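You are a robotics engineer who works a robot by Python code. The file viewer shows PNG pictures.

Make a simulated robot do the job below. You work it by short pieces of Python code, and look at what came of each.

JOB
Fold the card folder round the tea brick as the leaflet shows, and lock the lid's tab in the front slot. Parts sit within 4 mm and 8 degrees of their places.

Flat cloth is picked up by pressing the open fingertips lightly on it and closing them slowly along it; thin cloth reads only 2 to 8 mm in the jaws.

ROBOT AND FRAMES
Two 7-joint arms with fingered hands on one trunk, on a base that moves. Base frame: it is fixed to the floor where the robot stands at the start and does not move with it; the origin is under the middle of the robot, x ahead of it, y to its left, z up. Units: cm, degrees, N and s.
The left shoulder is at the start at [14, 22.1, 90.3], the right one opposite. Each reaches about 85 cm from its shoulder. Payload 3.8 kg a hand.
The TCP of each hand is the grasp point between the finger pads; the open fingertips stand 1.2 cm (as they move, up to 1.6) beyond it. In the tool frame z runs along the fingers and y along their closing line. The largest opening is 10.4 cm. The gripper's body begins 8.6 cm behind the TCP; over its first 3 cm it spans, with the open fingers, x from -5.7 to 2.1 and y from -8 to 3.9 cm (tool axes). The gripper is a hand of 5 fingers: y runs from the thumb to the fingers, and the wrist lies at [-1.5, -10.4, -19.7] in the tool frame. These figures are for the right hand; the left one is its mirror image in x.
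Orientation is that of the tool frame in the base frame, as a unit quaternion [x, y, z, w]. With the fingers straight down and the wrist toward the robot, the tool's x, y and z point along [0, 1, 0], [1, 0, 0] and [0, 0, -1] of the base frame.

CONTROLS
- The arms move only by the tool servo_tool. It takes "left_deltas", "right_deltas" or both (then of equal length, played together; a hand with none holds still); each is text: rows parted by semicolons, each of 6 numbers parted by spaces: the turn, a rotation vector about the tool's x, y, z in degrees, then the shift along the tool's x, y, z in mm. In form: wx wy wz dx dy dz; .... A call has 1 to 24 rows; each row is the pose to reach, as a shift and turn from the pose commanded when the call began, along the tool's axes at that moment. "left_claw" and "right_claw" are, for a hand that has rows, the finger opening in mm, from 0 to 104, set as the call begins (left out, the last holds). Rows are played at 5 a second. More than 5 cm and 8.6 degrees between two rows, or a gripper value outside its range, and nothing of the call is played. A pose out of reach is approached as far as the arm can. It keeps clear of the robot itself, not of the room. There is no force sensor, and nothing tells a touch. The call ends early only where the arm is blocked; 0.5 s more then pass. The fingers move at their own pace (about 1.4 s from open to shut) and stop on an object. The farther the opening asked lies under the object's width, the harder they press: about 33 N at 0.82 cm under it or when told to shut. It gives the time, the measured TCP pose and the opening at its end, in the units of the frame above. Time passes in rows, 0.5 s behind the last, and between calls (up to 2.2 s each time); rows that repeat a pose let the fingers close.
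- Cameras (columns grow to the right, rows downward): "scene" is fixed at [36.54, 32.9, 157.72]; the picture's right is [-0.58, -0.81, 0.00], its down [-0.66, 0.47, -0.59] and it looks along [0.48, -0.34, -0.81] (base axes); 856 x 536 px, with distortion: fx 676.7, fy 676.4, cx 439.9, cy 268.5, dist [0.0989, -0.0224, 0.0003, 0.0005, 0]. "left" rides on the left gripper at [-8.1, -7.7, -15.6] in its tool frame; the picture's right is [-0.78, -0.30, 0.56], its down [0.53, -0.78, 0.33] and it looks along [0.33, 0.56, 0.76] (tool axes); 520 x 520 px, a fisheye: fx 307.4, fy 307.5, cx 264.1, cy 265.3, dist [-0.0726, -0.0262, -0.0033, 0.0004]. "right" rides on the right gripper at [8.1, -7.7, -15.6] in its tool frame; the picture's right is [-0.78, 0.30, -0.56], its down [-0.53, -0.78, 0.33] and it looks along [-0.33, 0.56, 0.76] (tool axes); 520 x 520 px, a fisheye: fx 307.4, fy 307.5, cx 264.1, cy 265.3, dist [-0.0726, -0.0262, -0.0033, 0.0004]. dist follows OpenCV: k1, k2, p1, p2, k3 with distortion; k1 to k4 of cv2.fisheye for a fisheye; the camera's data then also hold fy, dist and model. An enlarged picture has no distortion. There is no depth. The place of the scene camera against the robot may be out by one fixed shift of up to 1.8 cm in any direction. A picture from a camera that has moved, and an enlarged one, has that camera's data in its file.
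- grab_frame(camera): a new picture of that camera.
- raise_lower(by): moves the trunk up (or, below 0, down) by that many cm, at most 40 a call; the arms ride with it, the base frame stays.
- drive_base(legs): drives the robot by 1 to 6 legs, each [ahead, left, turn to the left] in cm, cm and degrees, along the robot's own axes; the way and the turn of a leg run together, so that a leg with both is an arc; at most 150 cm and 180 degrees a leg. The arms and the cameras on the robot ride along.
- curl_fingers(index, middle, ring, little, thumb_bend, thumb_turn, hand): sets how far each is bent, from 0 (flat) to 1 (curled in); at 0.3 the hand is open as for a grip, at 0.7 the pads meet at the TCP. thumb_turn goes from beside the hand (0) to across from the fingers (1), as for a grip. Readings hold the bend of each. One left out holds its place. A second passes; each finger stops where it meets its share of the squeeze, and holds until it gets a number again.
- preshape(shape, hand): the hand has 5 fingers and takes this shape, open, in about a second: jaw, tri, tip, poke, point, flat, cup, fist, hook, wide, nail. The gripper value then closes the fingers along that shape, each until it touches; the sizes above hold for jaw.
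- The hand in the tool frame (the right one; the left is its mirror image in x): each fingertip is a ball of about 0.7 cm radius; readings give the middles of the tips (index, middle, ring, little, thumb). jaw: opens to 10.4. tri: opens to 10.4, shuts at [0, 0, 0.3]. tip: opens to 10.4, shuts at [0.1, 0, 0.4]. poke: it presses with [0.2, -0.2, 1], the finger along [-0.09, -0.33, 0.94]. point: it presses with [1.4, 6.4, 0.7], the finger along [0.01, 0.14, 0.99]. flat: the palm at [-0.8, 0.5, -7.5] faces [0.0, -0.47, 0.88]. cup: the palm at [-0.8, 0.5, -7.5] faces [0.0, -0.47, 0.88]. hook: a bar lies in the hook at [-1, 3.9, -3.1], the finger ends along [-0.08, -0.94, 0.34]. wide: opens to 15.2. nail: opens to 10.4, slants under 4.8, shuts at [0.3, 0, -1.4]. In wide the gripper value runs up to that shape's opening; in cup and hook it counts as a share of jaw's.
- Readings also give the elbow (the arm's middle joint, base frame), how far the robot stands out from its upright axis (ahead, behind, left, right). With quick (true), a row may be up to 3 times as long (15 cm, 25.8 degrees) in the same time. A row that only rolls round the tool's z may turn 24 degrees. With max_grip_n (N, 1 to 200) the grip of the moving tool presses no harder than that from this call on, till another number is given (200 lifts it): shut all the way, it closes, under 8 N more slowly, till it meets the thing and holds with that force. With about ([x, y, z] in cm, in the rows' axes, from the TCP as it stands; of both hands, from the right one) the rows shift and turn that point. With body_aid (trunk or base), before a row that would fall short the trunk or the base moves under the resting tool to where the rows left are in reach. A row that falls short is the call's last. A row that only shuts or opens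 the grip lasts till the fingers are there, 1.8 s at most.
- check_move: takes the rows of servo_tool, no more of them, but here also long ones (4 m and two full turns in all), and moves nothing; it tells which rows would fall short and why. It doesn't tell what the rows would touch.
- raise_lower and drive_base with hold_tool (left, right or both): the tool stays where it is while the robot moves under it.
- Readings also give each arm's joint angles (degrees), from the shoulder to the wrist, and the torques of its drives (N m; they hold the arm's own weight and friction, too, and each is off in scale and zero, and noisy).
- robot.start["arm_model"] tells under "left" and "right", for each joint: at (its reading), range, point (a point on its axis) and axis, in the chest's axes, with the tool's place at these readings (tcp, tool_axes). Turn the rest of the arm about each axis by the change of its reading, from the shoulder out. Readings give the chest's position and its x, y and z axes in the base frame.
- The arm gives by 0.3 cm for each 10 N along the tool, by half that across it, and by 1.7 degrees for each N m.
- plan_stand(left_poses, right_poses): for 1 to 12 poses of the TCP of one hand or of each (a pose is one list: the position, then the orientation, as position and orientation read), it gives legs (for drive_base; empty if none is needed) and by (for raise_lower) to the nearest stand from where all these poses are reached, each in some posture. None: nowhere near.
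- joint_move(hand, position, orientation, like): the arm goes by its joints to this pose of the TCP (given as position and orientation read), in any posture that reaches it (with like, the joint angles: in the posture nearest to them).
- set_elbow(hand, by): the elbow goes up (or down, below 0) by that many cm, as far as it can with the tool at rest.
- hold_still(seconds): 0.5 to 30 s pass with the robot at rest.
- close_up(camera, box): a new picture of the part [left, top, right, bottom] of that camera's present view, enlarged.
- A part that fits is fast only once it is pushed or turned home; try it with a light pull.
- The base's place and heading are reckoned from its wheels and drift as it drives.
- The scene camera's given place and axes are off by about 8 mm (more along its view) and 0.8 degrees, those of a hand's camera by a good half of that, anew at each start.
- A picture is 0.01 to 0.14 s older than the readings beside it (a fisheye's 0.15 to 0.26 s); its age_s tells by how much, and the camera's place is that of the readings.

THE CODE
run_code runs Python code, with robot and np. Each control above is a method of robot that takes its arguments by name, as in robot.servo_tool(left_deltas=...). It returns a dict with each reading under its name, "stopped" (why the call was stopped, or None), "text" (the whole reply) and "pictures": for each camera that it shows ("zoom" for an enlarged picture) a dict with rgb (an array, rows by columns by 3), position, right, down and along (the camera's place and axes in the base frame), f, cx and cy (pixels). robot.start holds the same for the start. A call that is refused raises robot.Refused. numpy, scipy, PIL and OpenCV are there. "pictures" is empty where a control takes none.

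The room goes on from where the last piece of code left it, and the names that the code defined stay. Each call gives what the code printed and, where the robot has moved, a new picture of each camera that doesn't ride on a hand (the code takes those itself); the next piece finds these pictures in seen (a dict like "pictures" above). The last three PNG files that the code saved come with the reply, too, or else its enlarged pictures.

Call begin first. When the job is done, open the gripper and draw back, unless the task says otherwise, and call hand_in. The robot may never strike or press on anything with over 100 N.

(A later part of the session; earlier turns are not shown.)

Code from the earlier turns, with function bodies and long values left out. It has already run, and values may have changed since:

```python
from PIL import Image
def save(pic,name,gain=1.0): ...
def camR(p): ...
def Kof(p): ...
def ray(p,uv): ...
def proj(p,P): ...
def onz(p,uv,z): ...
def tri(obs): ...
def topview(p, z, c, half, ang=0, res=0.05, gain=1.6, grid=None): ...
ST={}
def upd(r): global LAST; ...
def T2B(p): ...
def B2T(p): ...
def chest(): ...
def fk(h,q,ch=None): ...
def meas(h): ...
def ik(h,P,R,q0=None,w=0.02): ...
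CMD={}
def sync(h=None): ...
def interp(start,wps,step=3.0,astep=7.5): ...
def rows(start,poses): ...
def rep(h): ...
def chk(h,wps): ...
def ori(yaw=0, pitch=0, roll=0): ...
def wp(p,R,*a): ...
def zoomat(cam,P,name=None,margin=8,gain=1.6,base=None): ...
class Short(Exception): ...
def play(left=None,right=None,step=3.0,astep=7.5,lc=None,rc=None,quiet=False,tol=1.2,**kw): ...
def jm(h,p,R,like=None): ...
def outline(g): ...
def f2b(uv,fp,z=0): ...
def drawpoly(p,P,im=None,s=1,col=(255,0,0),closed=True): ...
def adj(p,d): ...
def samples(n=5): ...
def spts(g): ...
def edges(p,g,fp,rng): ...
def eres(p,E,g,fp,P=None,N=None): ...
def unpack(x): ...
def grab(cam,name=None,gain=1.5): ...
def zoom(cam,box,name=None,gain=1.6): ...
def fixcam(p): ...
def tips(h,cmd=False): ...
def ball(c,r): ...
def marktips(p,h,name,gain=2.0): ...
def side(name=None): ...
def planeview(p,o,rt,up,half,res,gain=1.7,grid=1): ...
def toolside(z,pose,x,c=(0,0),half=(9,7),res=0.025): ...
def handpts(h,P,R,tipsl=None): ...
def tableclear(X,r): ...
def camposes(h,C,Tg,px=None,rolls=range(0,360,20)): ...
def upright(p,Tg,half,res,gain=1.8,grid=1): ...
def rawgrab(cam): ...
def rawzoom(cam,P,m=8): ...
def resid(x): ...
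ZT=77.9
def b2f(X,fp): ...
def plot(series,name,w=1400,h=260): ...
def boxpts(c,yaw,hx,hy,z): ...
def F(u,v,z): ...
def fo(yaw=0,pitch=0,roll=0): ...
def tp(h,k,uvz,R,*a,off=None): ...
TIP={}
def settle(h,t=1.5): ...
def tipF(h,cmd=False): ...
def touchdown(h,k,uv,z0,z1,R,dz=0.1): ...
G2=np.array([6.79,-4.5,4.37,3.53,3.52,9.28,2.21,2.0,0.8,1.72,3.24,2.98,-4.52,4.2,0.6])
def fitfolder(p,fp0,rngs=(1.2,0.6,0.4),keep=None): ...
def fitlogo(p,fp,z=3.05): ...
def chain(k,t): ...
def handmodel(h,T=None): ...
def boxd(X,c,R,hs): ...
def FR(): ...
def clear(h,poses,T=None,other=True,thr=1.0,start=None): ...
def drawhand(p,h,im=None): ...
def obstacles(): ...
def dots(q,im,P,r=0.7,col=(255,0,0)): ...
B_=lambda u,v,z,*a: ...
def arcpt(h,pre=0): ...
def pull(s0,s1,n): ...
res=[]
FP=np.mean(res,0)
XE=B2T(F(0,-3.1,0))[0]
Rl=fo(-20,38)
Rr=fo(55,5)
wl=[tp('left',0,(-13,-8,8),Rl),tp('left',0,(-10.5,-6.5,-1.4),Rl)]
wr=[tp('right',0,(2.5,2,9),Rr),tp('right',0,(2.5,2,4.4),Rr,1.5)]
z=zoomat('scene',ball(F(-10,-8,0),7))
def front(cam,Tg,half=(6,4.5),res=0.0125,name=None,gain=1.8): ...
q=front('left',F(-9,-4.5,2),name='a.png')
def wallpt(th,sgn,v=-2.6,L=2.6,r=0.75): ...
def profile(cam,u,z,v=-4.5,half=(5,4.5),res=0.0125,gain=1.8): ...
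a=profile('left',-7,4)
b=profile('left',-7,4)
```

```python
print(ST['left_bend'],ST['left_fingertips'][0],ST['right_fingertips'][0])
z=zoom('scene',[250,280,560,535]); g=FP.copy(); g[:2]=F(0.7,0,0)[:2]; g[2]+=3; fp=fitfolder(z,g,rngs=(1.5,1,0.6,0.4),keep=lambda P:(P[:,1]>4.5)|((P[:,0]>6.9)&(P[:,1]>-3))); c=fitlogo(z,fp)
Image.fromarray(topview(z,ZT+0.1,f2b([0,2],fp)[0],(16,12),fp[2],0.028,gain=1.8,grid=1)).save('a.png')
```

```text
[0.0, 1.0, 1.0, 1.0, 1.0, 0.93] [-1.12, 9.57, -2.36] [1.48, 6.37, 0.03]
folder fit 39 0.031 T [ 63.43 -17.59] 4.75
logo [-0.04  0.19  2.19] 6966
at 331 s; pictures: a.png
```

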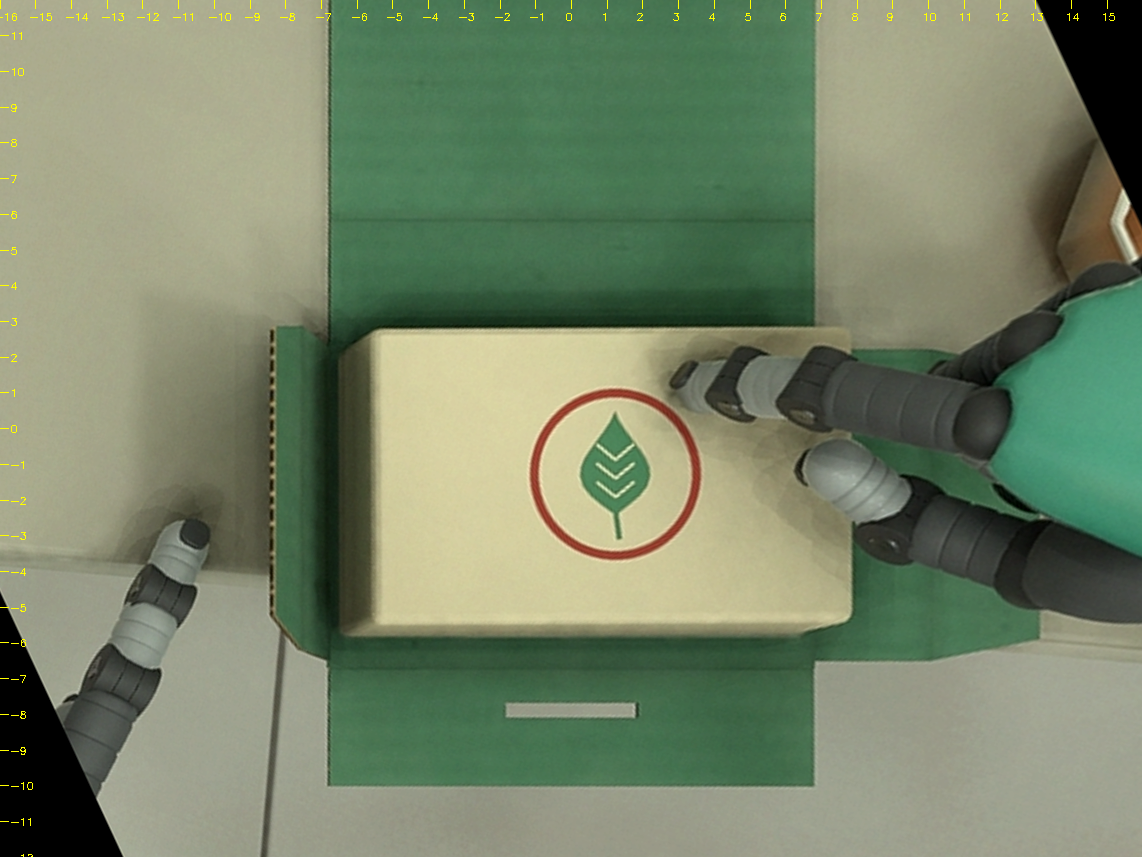

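```python
XEb=T2B([XE,-17,0]); FP=fp.copy()
play(left=[wp(B2T(CMD['left'][0])+[-2,3,5],Rl)],right=[(CMD['right'][0]+[0,0,7],CMD['right'][1],1.5),wp((66,-30,90),fo(20))])
upd(robot.preshape(shape='flat',hand='left'))
upd(robot.preshape(shape='nail',hand='right')); play(right=[CMD['right']]*5,rc=45,quiet=True); settle('right',2)
for i in range(4): upd(robot.curl_fingers(middle=1,ring=1,little=1,thumb_bend=0.2,thumb_turn=0.15,hand='right'))
settle('right',1); settle('left',0.5)
Rr=fo(15); wr=[tp('right',0,(9.3,5.4,8),Rr),tp('right',0,(9.3,5.4,1.4),Rr,1.5)]
clear('right',wr+[tp('right',0,(9.3,5.4,0.9),Rr),tp('right',0,(9.3,4.7,0.9),Rr)])
print(b2f(T2B([[XE+0.1,-7,ZT],[XE-0.05,-27,ZT]]),FP))
```

```text
left T [53.73 -0.1  76.88] err [-0.01 -0.02 -0.12] rot [-0.14  0.28 -0.04] open 4.56 q [  4.  67. -43. 118. 117.  27. -64.]
right T [ 66.05 -29.91  90.03] err [0.05 0.09 0.03] rot [ 0.08 -0.08 -0.07] open 9.59 q [ 67.  40. -60.  99.  52. -69.  27.]
right [ 0.1   2.95 -1.35 -0.94 -0.4  -4.73 -2.46 -0.69 -5.62 -3.61 -0.78 -6.2   0.04 -3.01 -1.44]
right [ 0.1   2.95 -1.35 -0.99 -0.7  -5.74 -2.49 -1.01 -6.19 -3.61 -1.   -6.71  7.35 -6.18 -2.44]
left [-1.12  9.57 -2.36  1.14 10.57 -1.92  3.2   9.69 -2.38  5.5   7.54 -3.65 -4.13  5.6  -4.66]
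right clearance {('table', 'i3'): 0.36, ('table', 'i3T'): 0.22, ('brick', 't3T'): 0.82, ('table', 'i2'): 0.71, ('dish', 'r1'): 0.8, ('dish', 'r2'): 0.96}
[[-10.77  -1.65   0.  ]
 [  9.15  -3.45   0.  ]]
at 346 s; pictures: scene
```

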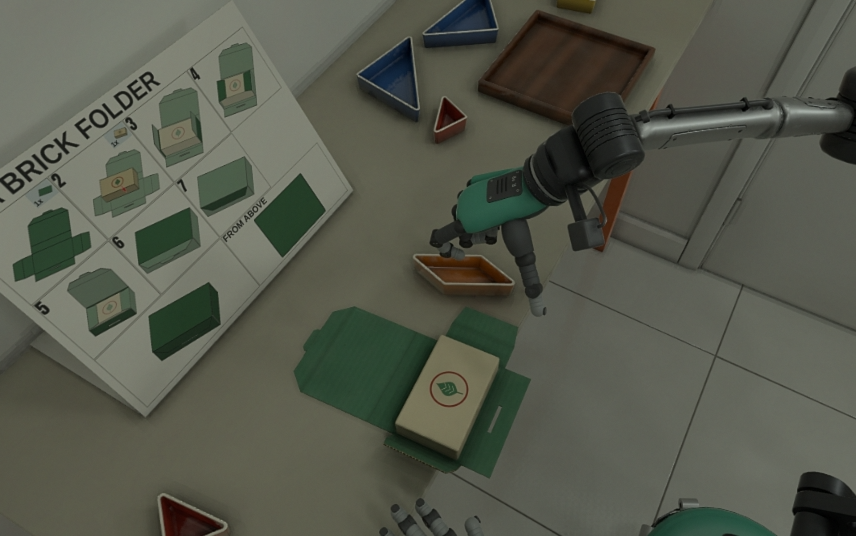

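```python
for i in range(3): upd(robot.curl_fingers(thumb_bend=0.2,thumb_turn=0.15,hand='right')); print(ST['right_bend'])
settle('right',1)
clear('right',wr+[tp('right',0,(9.3,5.4,0.9),Rr),tp('right',0,(9.3,4.7,0.9),Rr)])
wr=[tp('right',0,(9.3,5.4,8),Rr),tp('right',0,(9.3,5.4,1.4),Rr,1.5)]
if TIP['right'][4][2]<-5:
    play(right=wr); touchdown('right',0,(9.3,5.4),1.1,0.8,Rr)
    play(right=[tp('right',0,(9.3,4.8,0.84),Rr,0.2),tp('right',0,(9.1,3.6,0.84),Rr,0.2)])
    play(right=[tp('right',0,(9.3,4.3,1.3),Rr,0.4),tp('right',0,(9.8,4.5,8),Rr),wp((58,-36,90),fo(25,20))])
    z=zoom('scene',[250,280,560,535]); g=FP.copy(); g[:2]=F(0,-0.4,0)[:2]; g[2]-=4; KEEP=lambda P:(P[:,1]>4.5)|((P[:,0]>6.9)&(P[:,1]>-3)); fp=fitfolder(z,g,rngs=(1.5,1,0.6,0.4),keep=KEEP); c=fitlogo(z,fp)
    Image.fromarray(topview(z,ZT,f2b([0,0],fp)[0],(16,10),fp[2],0.025,gain=1.8,grid=1)).save('a.png')
```

```text
[0.62, 1.0, 1.0, 1.0, 0.28, 0.25]
[0.62, 1.0, 1.0, 1.0, 0.26, 0.21]
[0.62, 1.0, 1.0, 1.0, 0.22, 0.16]
right [ 0.1   2.95 -1.35 -0.99 -0.7  -5.74 -2.5  -0.96 -6.29 -3.57 -0.84 -6.72 10.29 -4.6  -6.39]
right clearance {('table', 'i3'): 0.36, ('table', 'i3T'): 0.22, ('table', 'i2'): 0.71, ('dish', 'r1'): 0.8, ('dish', 'r2'): 0.97}
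right T [ 66.83 -27.51  78.09] err [-0.   -0.    0.14] rot [ 0.24 -0.09  0.25] open 12.07 q [ 59.  33. -66.  88.  38. -57.  35.]
1.1 [9.29 5.45 1.15] 1.37 [0. 0. 0.] [14.09, -0.82, 8.49, 3.76, -0.35, 0.36]
1.0 [9.36 5.37 1.02] 1.23 [0. 0. 0.] [14.09, -0.95, 8.4, 3.43, -0.41, 0.4]
0.9 [9.35 5.39 0.99] 1.16 [0. 0. 0.] [13.99, -0.86, 8.47, 3.53, -0.33, 0.36]
0.8 [9.36 5.37 0.93] 1.02 [0. 0. 0.] [14.04, -0.95, 8.52, 3.57, -0.38, 0.46]
right T [ 65.04 -27.45  77.41] err [0.02 0.   0.02] rot [ 0.24 -0.09  0.25] open 12.16 q [ 57.  34. -66.  92.  36. -58.  37.]
right T [ 57.9  -35.89  89.92] err [-0.1   0.11 -0.08] rot [ 0.38 -0.08  0.11] open 12.13 q [ 46.  72. -54. 127.  40. -36.  37.]
folder fit 48 0.02 T [ 63.02 -17.47] 1.68
logo [-0.07  0.19  2.19] 6871
at 360 s; pictures: scene, a.png
```

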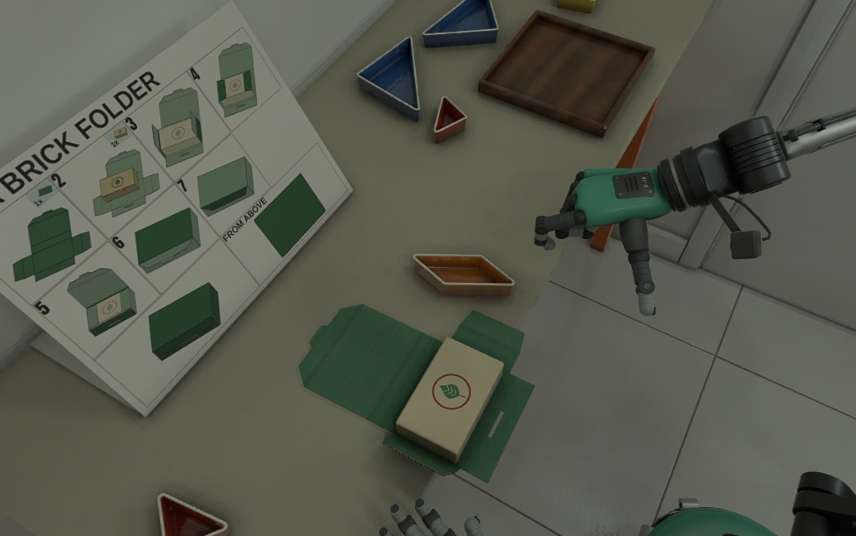

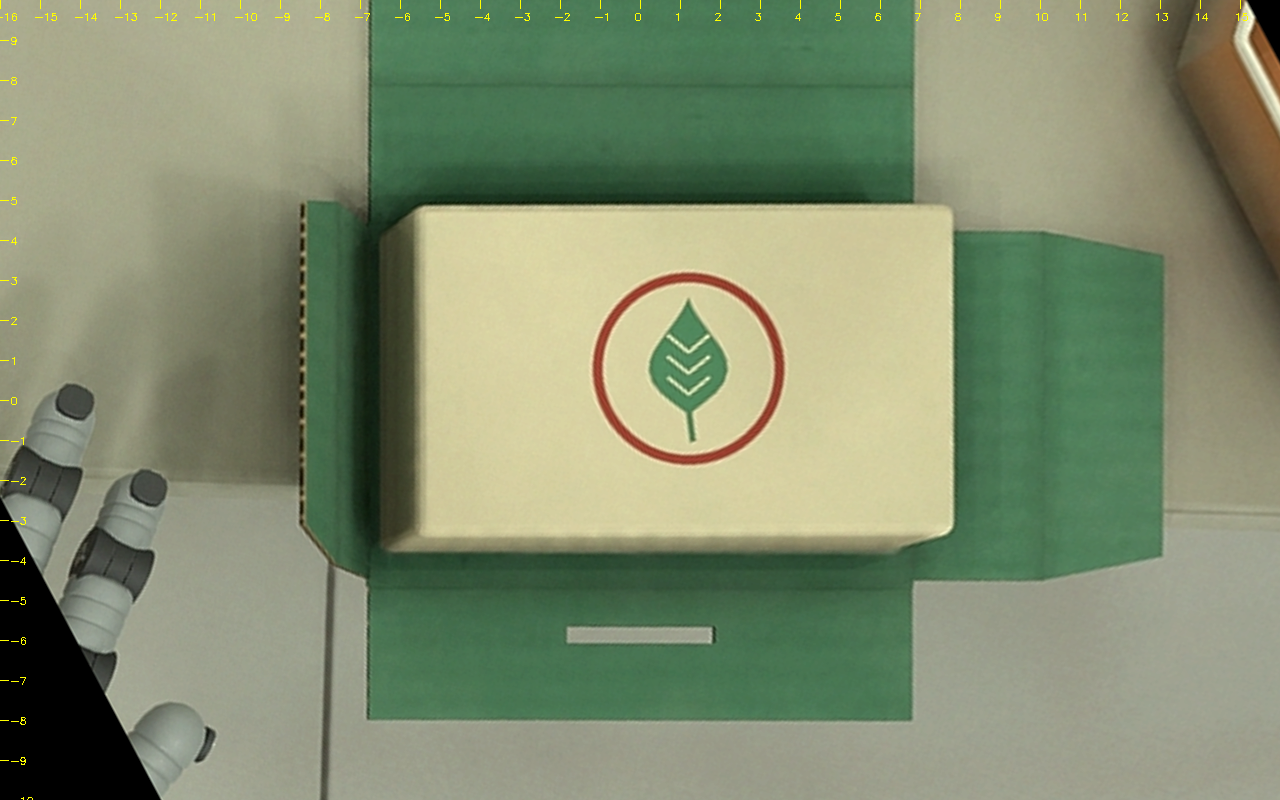

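```python
FP=fp.copy(); FP[:2]+=[0.09,0.03]; XE=60.65
upd(robot.preshape(shape='point',hand='right')); upd(robot.hold_still(seconds=2))
for i in range(3): upd(robot.curl_fingers(index=0,hand='right'))
settle('right',1)
Rr=fo(18,38); wr=[tp('right',0,(13,-8,8),Rr),tp('right',0,(11.8,-6.5,-1.4),Rr)]
clear('right',wr+[tp('right',0,(10.8,-3.75,-1.3),Rr),tp('right',0,(10.8,-3.75,0.8),Rr),tp('right',0,(11.3,-0.8,1.3),Rr)])
play(right=wr,step=2,astep=5)
if abs(ST['right_joint angles'][5])<15: upd(robot.set_elbow(hand='right',by=5)); rep('right')
play(right=[tp('right',0,(10.8,-3.75,-1.3),Rr,0.7),tp('right',0,(10.8,-3.75,0.5),Rr,0.25),tp('right',0,(10.9,-3.2,1.1),Rr,0.25)]); upd(robot.hold_still(seconds=0.5))
Image.fromarray(profile('right',9,2.5)).save('a.png')
```

```text
right [ 1.2   9.61 -2.48 -0.99 -0.74 -5.72 -2.53 -0.86 -6.17 -3.69 -1.09 -6.72  1.84  3.11 -2.69]
right clearance {('table', 'i3'): 0.57, ('table', 'i3T'): 0.27}
right T [ 51.57 -32.7   68.64] err [-0.1  -0.06  0.01] rot [0.14 0.07 0.2 ] open 4.59 q [ -1.  45. -44. 105. -78. -26. 112.]
right T [ 55.03 -31.65  71.11] err [ 0.09 -0.01 -0.02] rot [ 0.22 -0.01  0.21] open 5.16 q [  5.  44. -45. 106. -63. -24.  99.]
at 377 s; pictures: scene, a.png
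```

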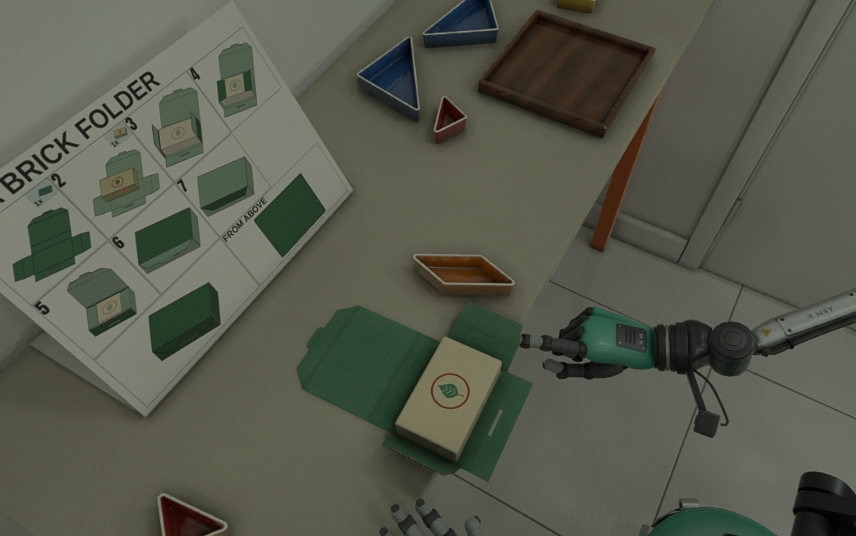

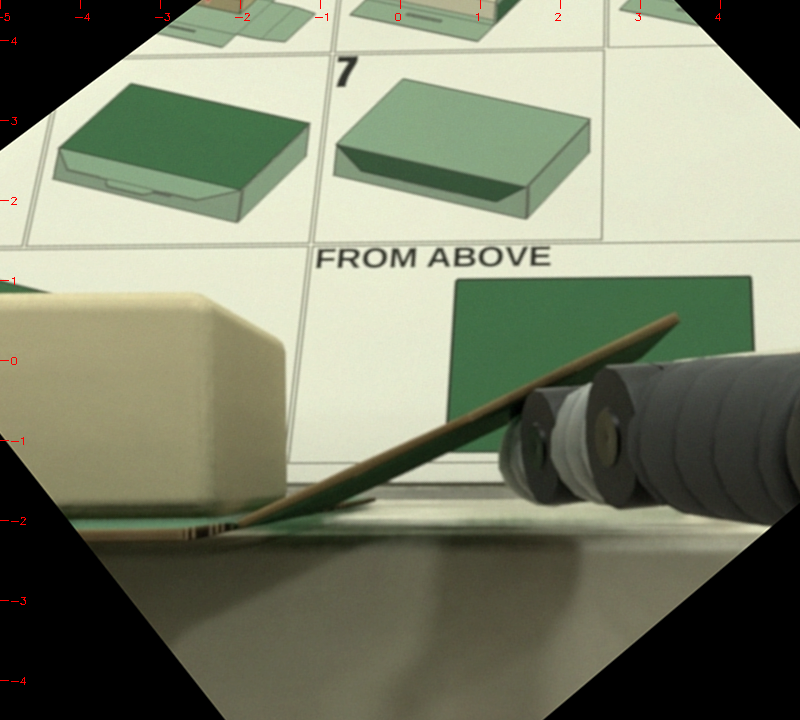

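```python
w=[tp('right',0,wallpt(30,1,-1.0,4.7),Rr,0.35)]+[tp('right',0,wallpt(a,1,-1.0,4.7),Rr) for a in np.arange(34,83,4)]
clear('right',w); play(right=w); upd(robot.hold_still(seconds=0.5)); a=profile('right',8,4)
play(right=[tp('right',0,(13,-2,4.5),Rr,0.6)]); upd(robot.hold_still(seconds=1)); b=profile('right',8,4); Image.fromarray(np.hstack([a,b])).save('a.png')
z=zoom('scene',[250,280,560,535]); KEEP=lambda P:(P[:,1]>4.5)
def fitbox(z,fp0):
    # lid edges + front wall edges (while they lie flat)
    return fitfolder(z,fp0,rngs=(1.2,0.6,0.4),keep=lambda P:(P[:,1]>4.6)|(P[:,1]<-4.8))
fp=fitfolder(z,FP,keep=KEEP); c=fitlogo(z,fp)
```

```text
right clearance {('table', 'i3'): 0.86, ('table', 'i3T'): 0.51}
right T [ 57.07 -28.9   74.49] err [ 0.01 -0.05 -0.16] rot [0.3  0.06 0.25] open 4.95 q [ 13.  44. -50. 110. -48. -30.  87.]
right T [ 56.23 -33.71  74.52] err [ 0.02 -0.   -0.01] rot [ 0.19 -0.04  0.31] open 5.13 q [  7.  50. -44. 111. -54. -25.  95.]
folder fit 37 0.027 T [ 63.45 -16.84] 3.91
logo [-0.01  0.18  2.19] 6852
at 386 s; pictures: scene, a.png
```

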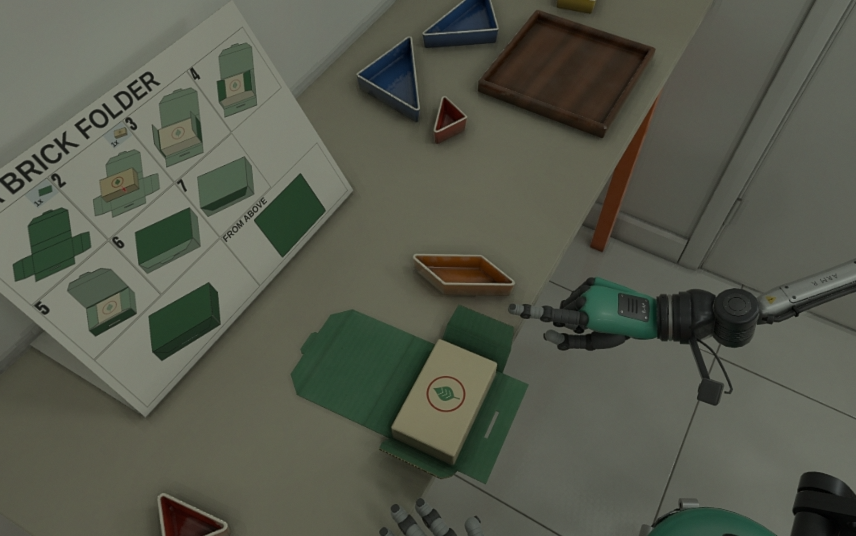

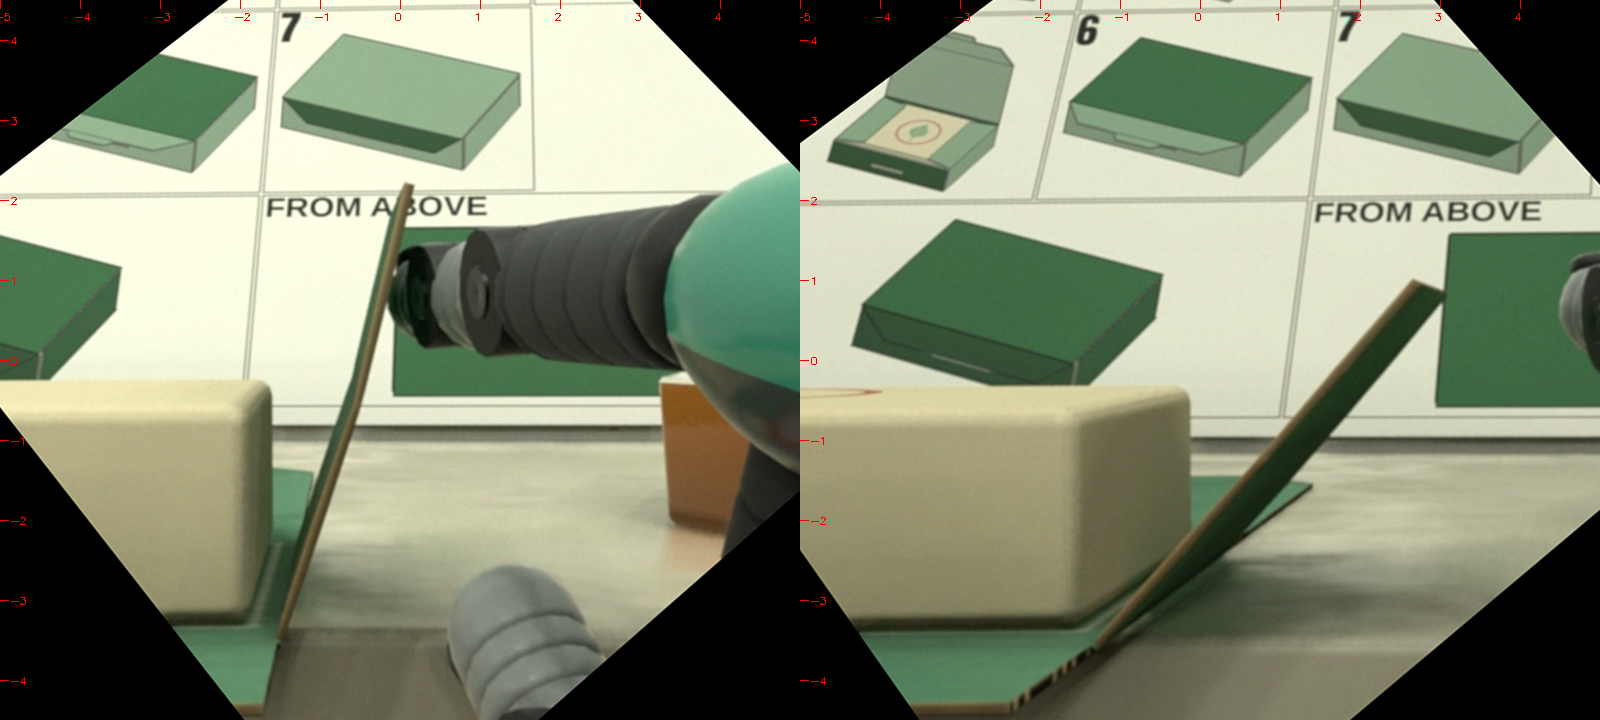

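```python
FP=fp.copy(); FP[:2]+=[0.09,0.03]
play(left=[wp((56,2,88),fo(-40,35))],right=[wp((56,-36,88),fo(40,35))],step=2,astep=5)
for h in('left','right'): upd(robot.preshape(shape='point',hand=h))
settle('left',2.5); settle('right',0.5)
Rl=fo(-55,35); Rr=fo(55,35)
def dustpt(ph,sgn,v=-0.3,L=2.2,r=0.75,s0=-0.25,z0=3.3):
    t=np.radians(ph); return (sgn*(6.78+s0+L*np.cos(t)+r*np.sin(t)),v,z0+L*np.sin(t)-r*np.cos(t))
wl=[tp('left',0,(-13.5,-0.3,9),Rl),tp('left',0,(-12.3,-0.3,4.2),Rl,1.2)]; wr=[tp('right',0,(13.8,-0.3,9),Rr),tp('right',0,(13.0,-0.3,3.8),Rr,1.2)]
A=np.arange(48,93,4); PH=np.arange(100,185,6)
al=[tp('left',0,wallpt(a,-1,-0.3,5.7),Rl) for a in A]; ar=[tp('right',0,wallpt(a,1,-0.3,5.7),Rr) for a in A]
dl=[tp('left',0,dustpt(a,-1,L=2.5-0.5*(a-100)/84),Rl) for a in PH]; dr=[tp('right',0,dustpt(a,1,L=2.5-0.5*(a-100)/84),Rr) for a in PH]
clear('left',wl+al+dl,other=dr[-1][:2]); clear('right',wr+ar+dr,other=dl[-1][:2])
print([np.round(wallpt(a,1,-0.3,5.7),2) for a in A[[0,-1]]],np.round(dustpt(100,1,L=2.5),2))
```

```text
left T [55.97  2.   88.03] err [-0.03  0.    0.03] rot [-0.06 -0.07  0.15] open 0.0 q [  1.  86. -23. 123.  97.   5. -28.]
right T [ 56.04 -36.06  88.09] err [ 0.04 -0.06  0.09] rot [ 0.12  0.19 -0.19] open 5.13 q [ 44.  80. -64. 122. -20.   0.  88.]
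left [-1.4   6.34 -0.04  1.02 -0.67 -5.67  2.54 -0.87 -6.19  3.66 -0.93 -6.72 -1.8   3.16 -2.64]
right [ 1.39  6.19  0.04 -0.99 -0.74 -5.72 -2.53 -0.86 -6.17 -3.69 -1.09 -6.72  1.84  3.11 -2.69]
left clearance {('brick', 'i3T'): 0.18, ('brick', 'i3'): 0.57, ('brick', 't3T'): 0.9}
right clearance {('dish', 'm2'): 0.56, ('dish', 'r2'): 0.43, ('dish', 'r3'): 0.82, ('brick', 'i3T'): 0.18, ('brick', 'i3'): 0.56, ('brick', 't3T'): 0.99}
[array([11.15, -0.3 ,  3.81]), array([ 7.33, -0.3 ,  5.8 ])] [ 6.83 -0.3   5.89]
at 393 s; pictures: scene
```

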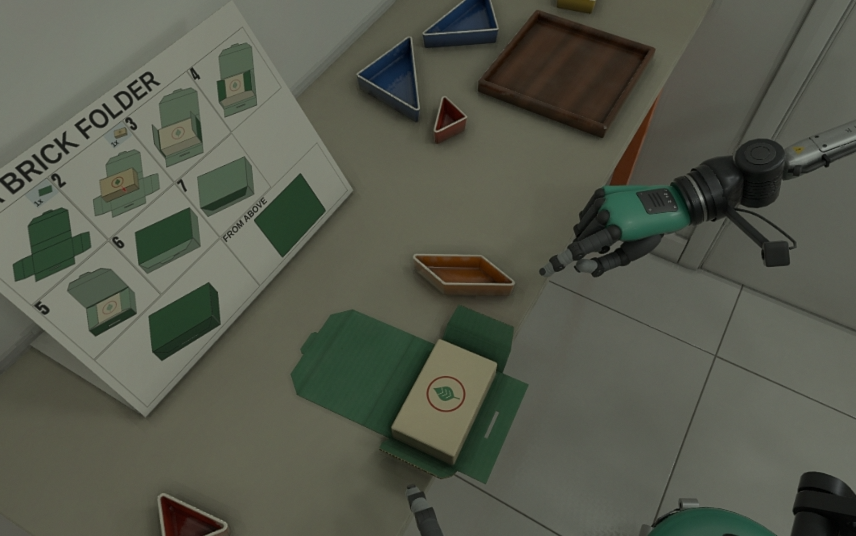

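```python
Rl=fo(-55,27); Rr=fo(55,27)
def seat(h,w,like): 
    jm(h,B2T(w[0]),w[1],like=like)
wl=[tp('left',0,(-13.5,-0.3,10),Rl),tp('left',0,(-12.3,-0.3,4.2),Rl,1.2)]; wr=[tp('right',0,(13.8,-0.3,10),Rr),tp('right',0,(13.0,-0.3,3.8),Rr,1.2)]
for h,w in(('left',wl),('right',wr)):
    for like in([20,55,-25,105,80,-35,-20],[45,55,-55,105,60,-25,0]):
        q,e=ik(h,*w[0][:2],like); print(h,np.round(q),round(e,2),B2T(fk(h,q)[2][3]))
seat('left',wl[0],[20,55,-25,105,80,-35,-20]); seat('right',wr[0],[30,55,-35,105,80,-35,-20])
al=[tp('left',0,wallpt(a,-1,-0.3,5.7),Rl) for a in A]; ar=[tp('right',0,wallpt(a,1,-0.3,5.7),Rr) for a in A]
dl=[tp('left',0,dustpt(a,-1,L=2.5-0.5*(a-100)/84),Rl) for a in PH]; dr=[tp('right',0,dustpt(a,1,L=2.5-0.5*(a-100)/84),Rr) for a in PH]
clear('left',wl+al+dl,other=dr[-1][:2]); clear('right',wr+ar+dr,other=dl[-1][:2])
play(left=wl[1:],right=wr[1:]); play(left=al,right=ar,step=0.6); upd(robot.hold_still(seconds=0.5))
zoomat('left',ball(F(-7,-0.3,3.5),6),'a.png'); zoomat('right',ball(F(7,-0.3,3.5),6),'b.png'); zoomat('scene',ball(F(0,0,3),11),'c.png');
```

```text
left [ 14.  53. -13. 104.  98. -43. -52.] 0.0 [17.7  25.32 97.56]
left [ 17.  60. -20. 104. 105. -37. -53.] 0.0 [ 18.25  26.94 100.1 ]
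right [ 28.  45. -23.  96.  96. -50. -54.] 0.0 [ 22.86 -61.84  95.96]
right [ 33.  52. -33.  96. 104. -43. -56.] 0.0 [ 23.49 -63.91  98.76]
left T [59.98  1.82 84.93] err [ 0.1  -0.04 -0.06] rot [ 0.14 -0.18  0.14] open 0.0 q [ 13.  53. -12. 104.  97. -44. -51.]
right T [ 62.49 -36.12  85.11] err [-0.03 -0.03 -0.02] rot [ 0.27 -0.24  0.01] open 9.61 q [ 29.  47. -26.  96.  98. -48. -55.]
left clearance {('brick', 'i3T'): 0.18, ('brick', 'i3'): 0.59}
right clearance {('brick', 'i3T'): 0.18, ('brick', 'i3'): 0.59}
left T [59.94  0.63 79.1 ] err [-0.02 -0.03 -0.09] rot [0.08 0.06 0.25] open 0.0 q [ 12.  46. -15.  98.  96. -42. -59.]
right T [ 62.55 -35.27  78.87] err [ 0.09  0.03 -0.06] rot [ 0.18  0.08 -0.05] open 9.61 q [ 26.  42. -27.  89.  98. -46. -64.]
left T [60.33 -4.3  80.82] err [ 0.04 -0.    0.04] rot [-0.01 -0.09  0.17] open 9.59 q [ 16.  45. -21. 102.  86. -39. -47.]
right T [ 62.   -29.67  80.84] err [-0.08 -0.03 -0.08] rot [ 0.13 -0.02 -0.08] open 9.61 q [ 29.  40. -32.  95.  89. -42. -51.]
at 403 s; pictures: scene, a.png, b.png, c.png
```

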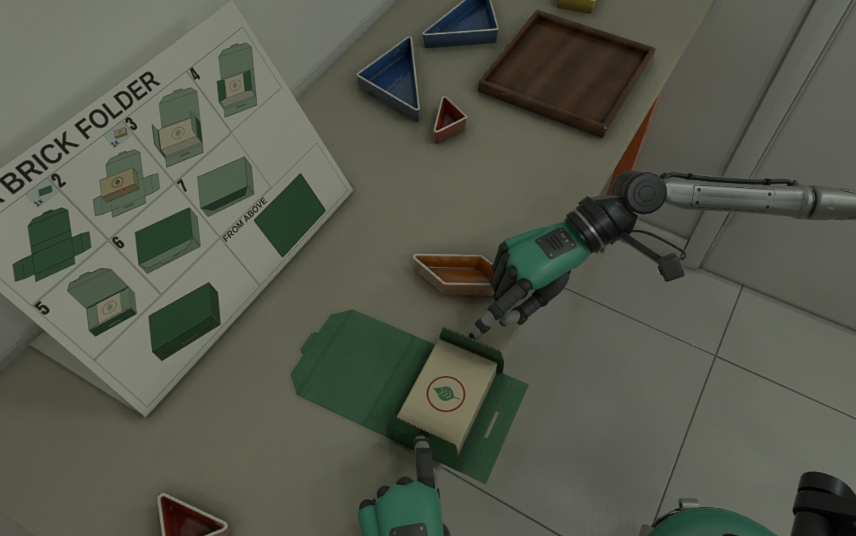

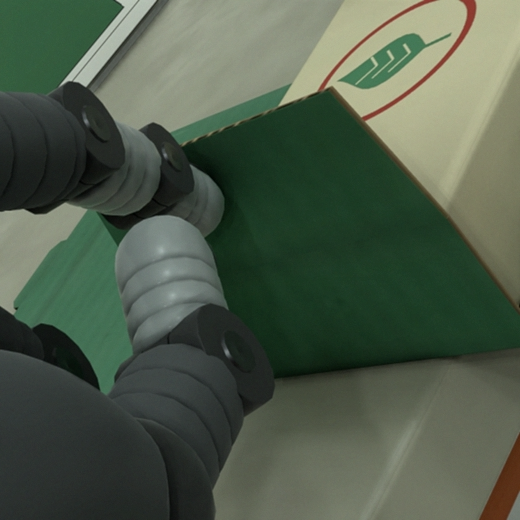

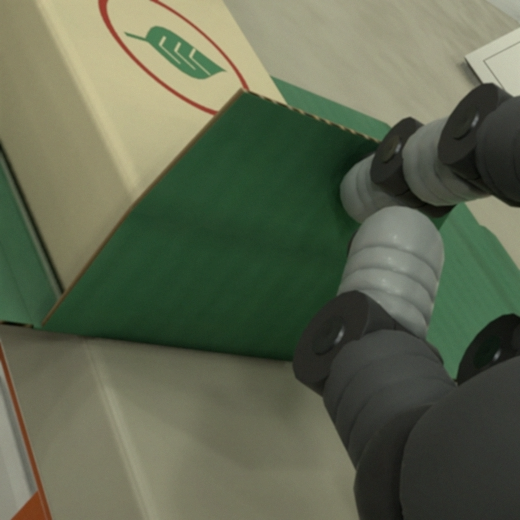

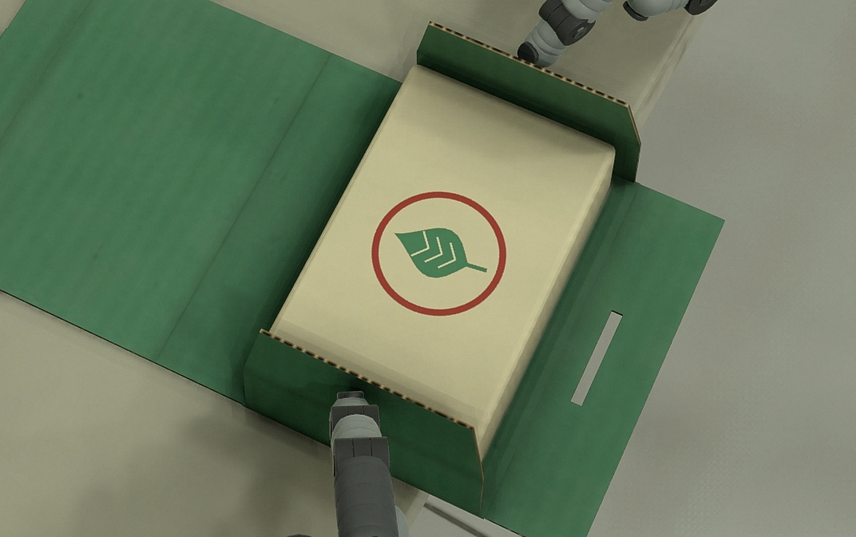

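```python
play(left=dl[:8],right=dr[:8],step=0.3); upd(robot.hold_still(seconds=0.5)); zoomat('scene',ball(F(0,0,3),11),'a.png')
play(left=dl[8:],right=dr[8:],step=0.3); upd(robot.hold_still(seconds=0.5)); zoomat('scene',ball(F(0,0,3),11),'b.png')
print(tipF('left')[0],tipF('right')[0])
Image.fromarray(np.hstack([profile('left',-6,3,half=(4,3.5)),profile('right',6,3,half=(4,3.5))])).save('c.png')
```

```text
left T [60.3  -6.54 80.23] err [-0.14 -0.13 -0.03] rot [-0.11 -0.19  0.27] open 0.0 q [ 18.  42. -24. 102.  82. -38. -44.]
right T [ 61.91 -27.46  80.3 ] err [-0.02  0.07 -0.1 ] rot [ 0.23 -0.07 -0.07] open 0.0 q [ 30.  37. -34.  95.  86. -41. -49.]
left T [60.47 -7.16 78.87] err [-0.02 -0.02 -0.02] rot [-0.11 -0.22  0.18] open 9.62 q [ 18.  41. -25. 101.  81. -37. -46.]
right T [ 61.96 -26.79  78.98] err [ 0.08  0.02 -0.05] rot [ 0.37 -0.05  0.06] open 9.58 q [ 29.  36. -35.  93.  85. -40. -50.]
[-4.47 -0.33  3.87] [ 4.44 -0.27  3.93]
at 408 s; pictures: scene, a.png, b.png, c.png
```

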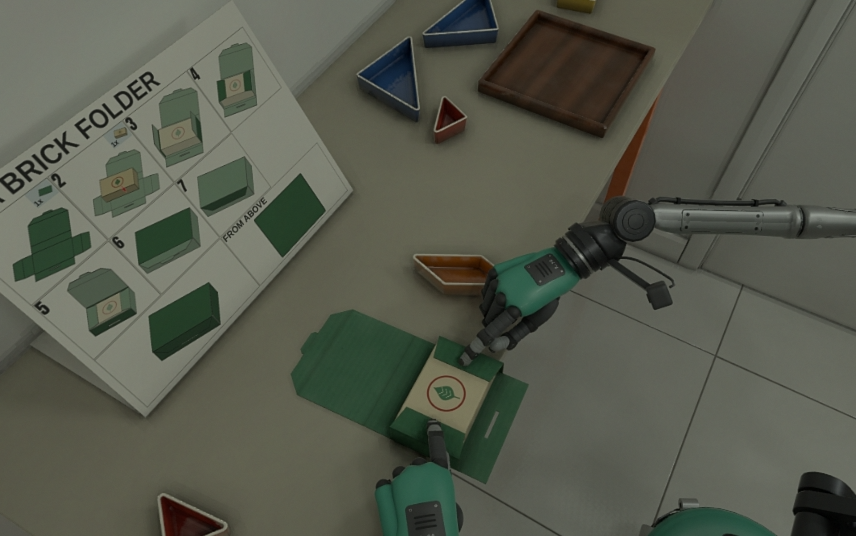

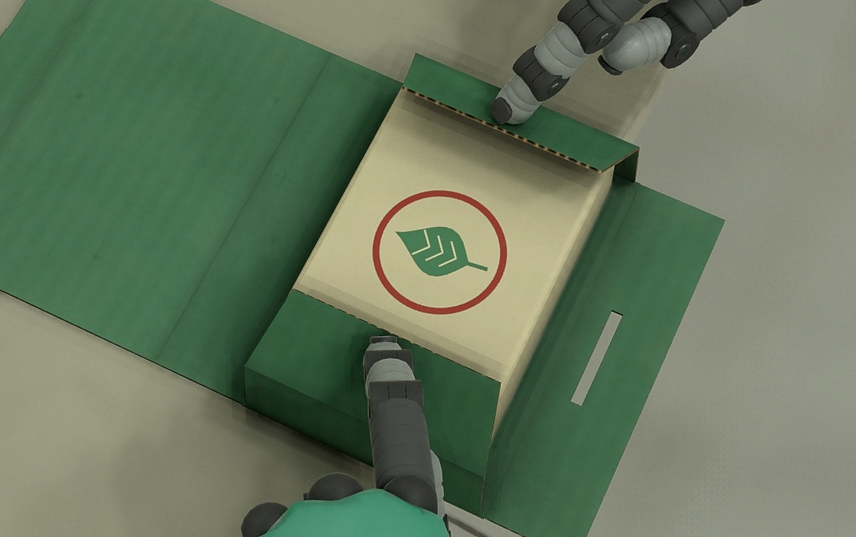

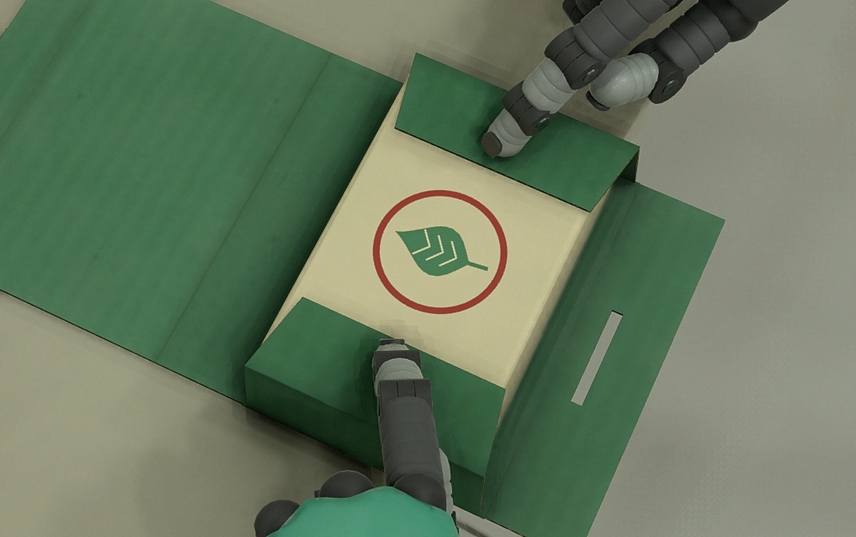

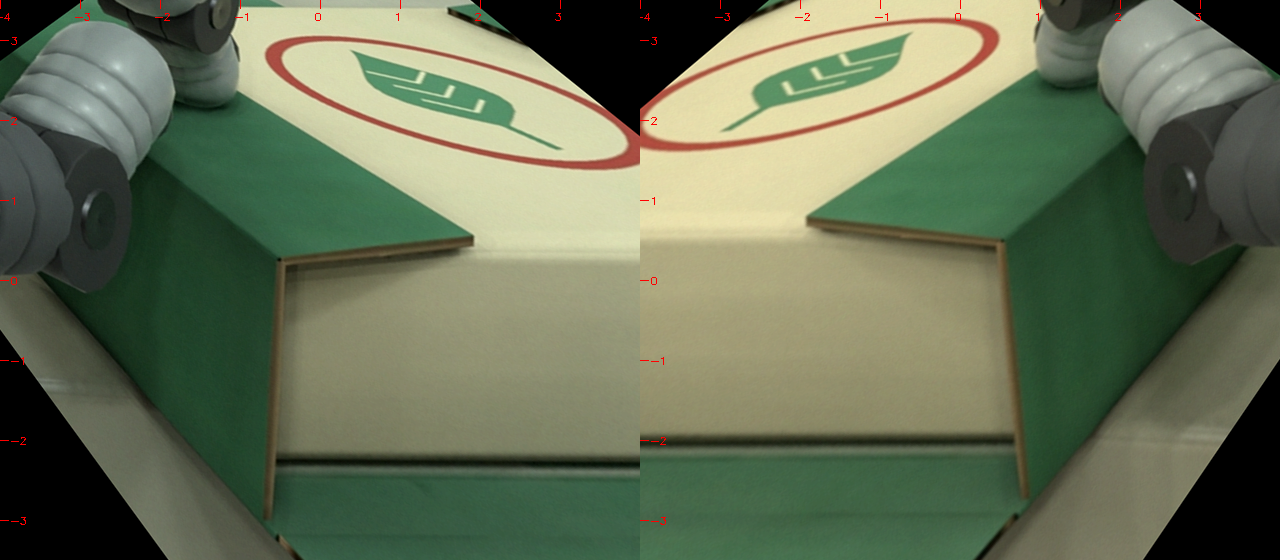

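```python
play(left=[tp('left',0,(-4.5,-0.3,3.78),Rl)],right=[tp('right',0,(4.5,-0.3,3.78),Rr)],quiet=True); upd(robot.hold_still(seconds=15))
play(left=[tp('left',0,(-5.2,-0.3,5.2),Rl,0.3),tp('left',0,(-7,-0.3,7.5),Rl,0.5)],right=[tp('right',0,(5.2,-0.3,5.2),Rr,0.3),tp('right',0,(7,-0.3,7.5),Rr,0.5)]); upd(robot.hold_still(seconds=1))
Image.fromarray(np.hstack([profile('left',-6,3,half=(4,3.5)),profile('right',6,3,half=(4,3.5))])).save('a.png')
upd(robot.hold_still(seconds=10))
Image.fromarray(np.hstack([profile('left',-6,3,half=(4,3.5)),profile('right',6,3,half=(4,3.5))])).save('b.png')
z=zoom('scene',[250,280,560,535]); fp=fitbox(z,FP); c=fitlogo(z,fp); zoomat('scene',ball(F(0,0,3),11),'c.png');
```

```text
left T [60.29 -4.54 82.45] err [-0.02  0.09 -0.04] rot [ 0.11 -0.19  0.2 ] open 0.0 q [ 17.  46. -21. 105.  84. -40. -43.]
right T [ 62.16 -29.39  82.64] err [ 0.1  -0.08  0.01] rot [-0.01 -0.04 -0.22] open 0.0 q [ 30.  41. -33.  97.  88. -42. -48.]
folder fit 55 0.02 T [ 63.44 -16.86] 4.04
logo [0.03 0.17 2.19] 6845
at 438 s; pictures: scene, a.png, b.png, c.png
```

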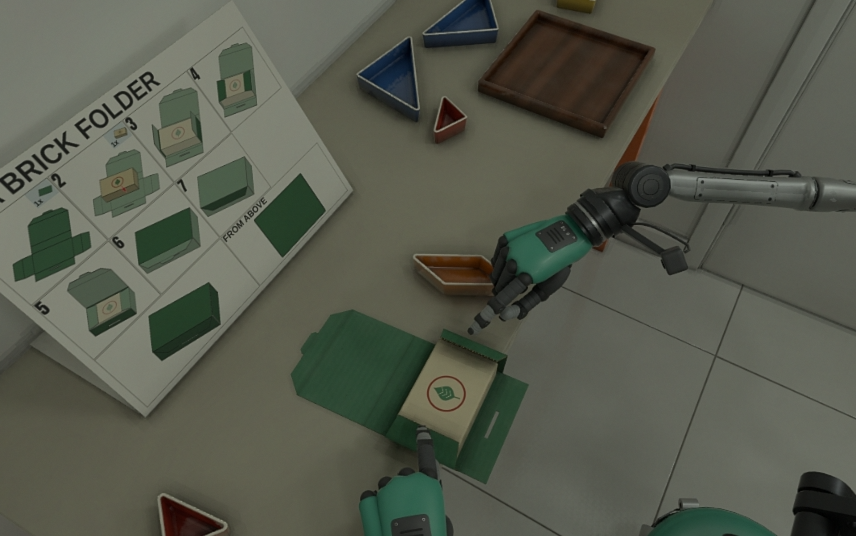

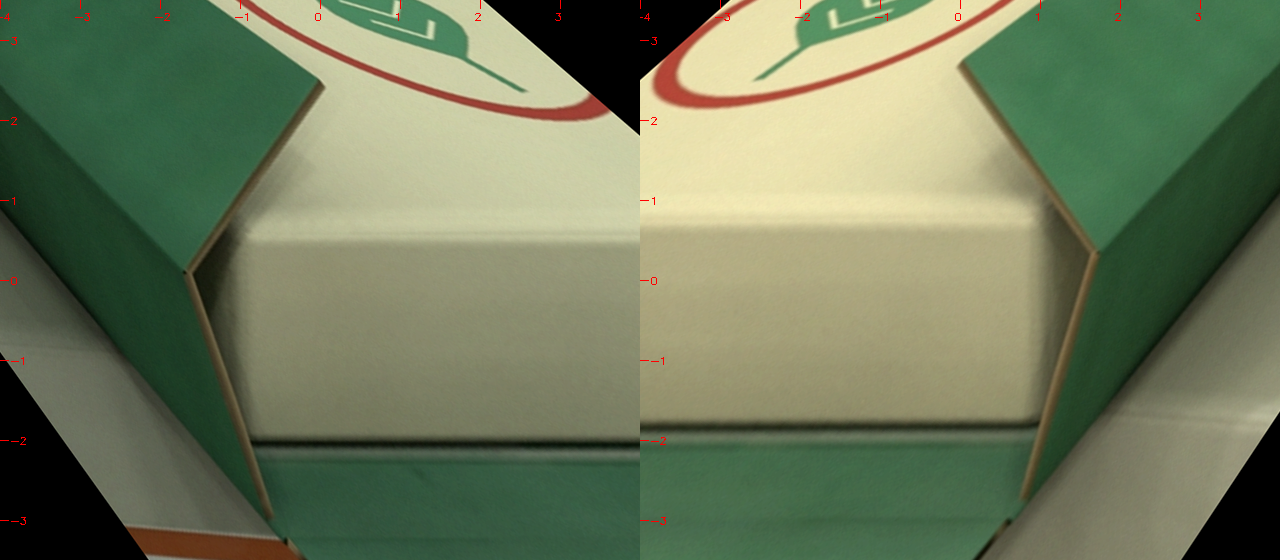

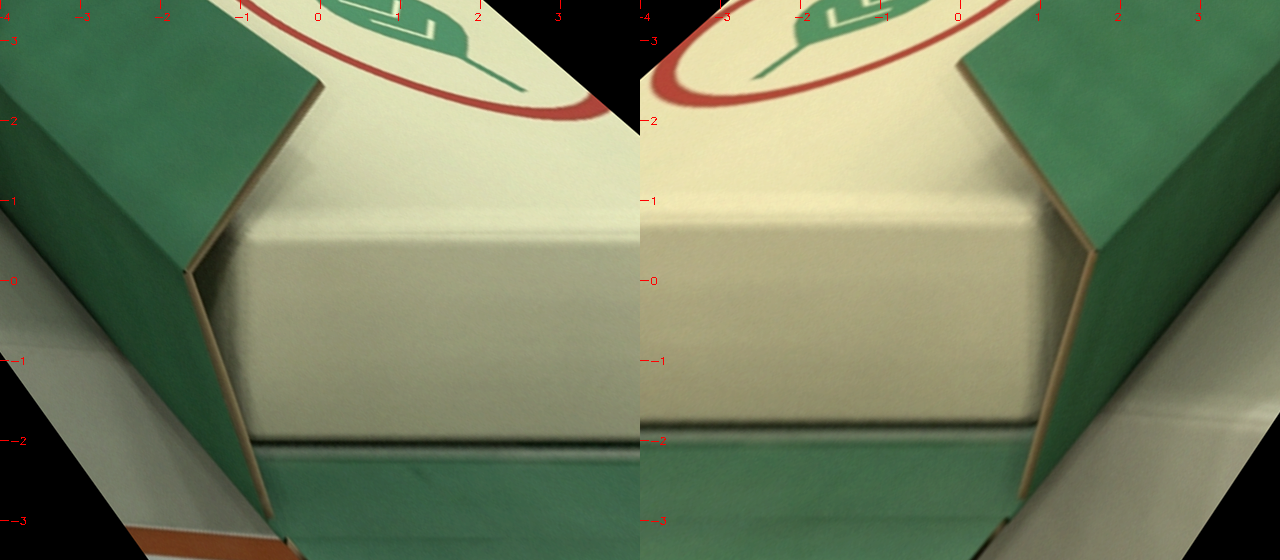

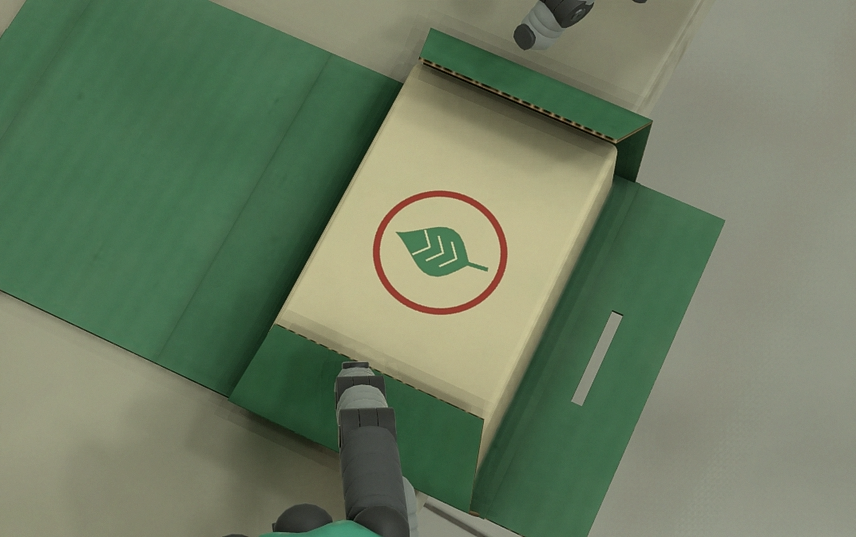

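```python
FP=fp.copy(); FP[:2]+=[0.09,0.03]
play(left=[tp('left',0,(-12,0,12),Rl),wp((68,4,90),fo(-70,10))],right=[tp('right',0,(10,-3,11),Rr)])
for i in range(3): upd(robot.curl_fingers(index=0,hand='left'))
for i in range(4): upd(robot.curl_fingers(thumb_bend=0.6,thumb_turn=0.3,hand='left'))
settle('left',1); settle('right',0.5)
Rl=fo(-75,8); Rr=fo(35,15)
wl=[tp('left',0,(-8.6,15.3,8),Rl),tp('left',0,(-8.6,15.3,0.95),Rl,1.2)]; wr=[tp('right',0,(0.3,-5.6,8),Rr),tp('right',0,(0.3,-5.05,1.4),Rr,1.2)]
clear('left',wl+[tp('left',0,(-5.5,15.3,0.95),Rl)],other=wr[-1][:2]); clear('right',wr,other=wl[-1][:2])
for h,w in(('left',wl),('right',wr)): q,e=ik(h,*w[-1][:2]); print(h,np.round(q),round(e,2),B2T(fk(h,q)[2][3]))
grab('left','a.png');
```

```text
left T [68.03  3.88 89.88] err [ 0.03 -0.12 -0.12] rot [ 0.07 -0.05 -0.05] open 0.0 q [ 55.  41. -30.  73.  89. -77. -56.]
right T [ 59.55 -32.5   86.11] err [-0.03  0.01 -0.02] rot [-0.01 -0.04 -0.22] open 0.0 q [ 26.  49. -27. 106.  92. -43. -45.]
left [-1.18  9.64 -2.46  1.02 -0.67 -5.67  2.54 -0.87 -6.19  3.66 -0.93 -6.72 -8.07 -0.87 -3.22]
right [ 1.35  6.27  0.06 -1.03 -0.68 -5.85 -2.53 -0.86 -6.17 -3.69 -1.09 -6.72  1.84  3.11 -2.69]
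left clearance {('table', 't3'): -0.31, ('table', 't3T'): -0.54, ('table', 'i3'): 0.69, ('table', 'i3T'): 0.27, ('table', 'm1'): 0.18, ('table', 'm2'): 0.31, ('table', 'm3'): 0.79, ('table', 'r1'): 0.74, ('table', 'r2'): 0.86, ('table', 't2'): 0.09}
right clearance {('brick', 'i3T'): 0.62, ('brick', 'i3'): 0.68, ('brick', 'i2'): 0.78}
left [ 72.  14. -32.  11.  83. -68. -94.] 2.7 [ 39.96   7.71 105.24]
right [ 11.  21. -29. 115.  24. -54.  -4.] 0.0 [ 16.93 -51.07  87.66]
at 448 s; pictures: scene, a.png
```

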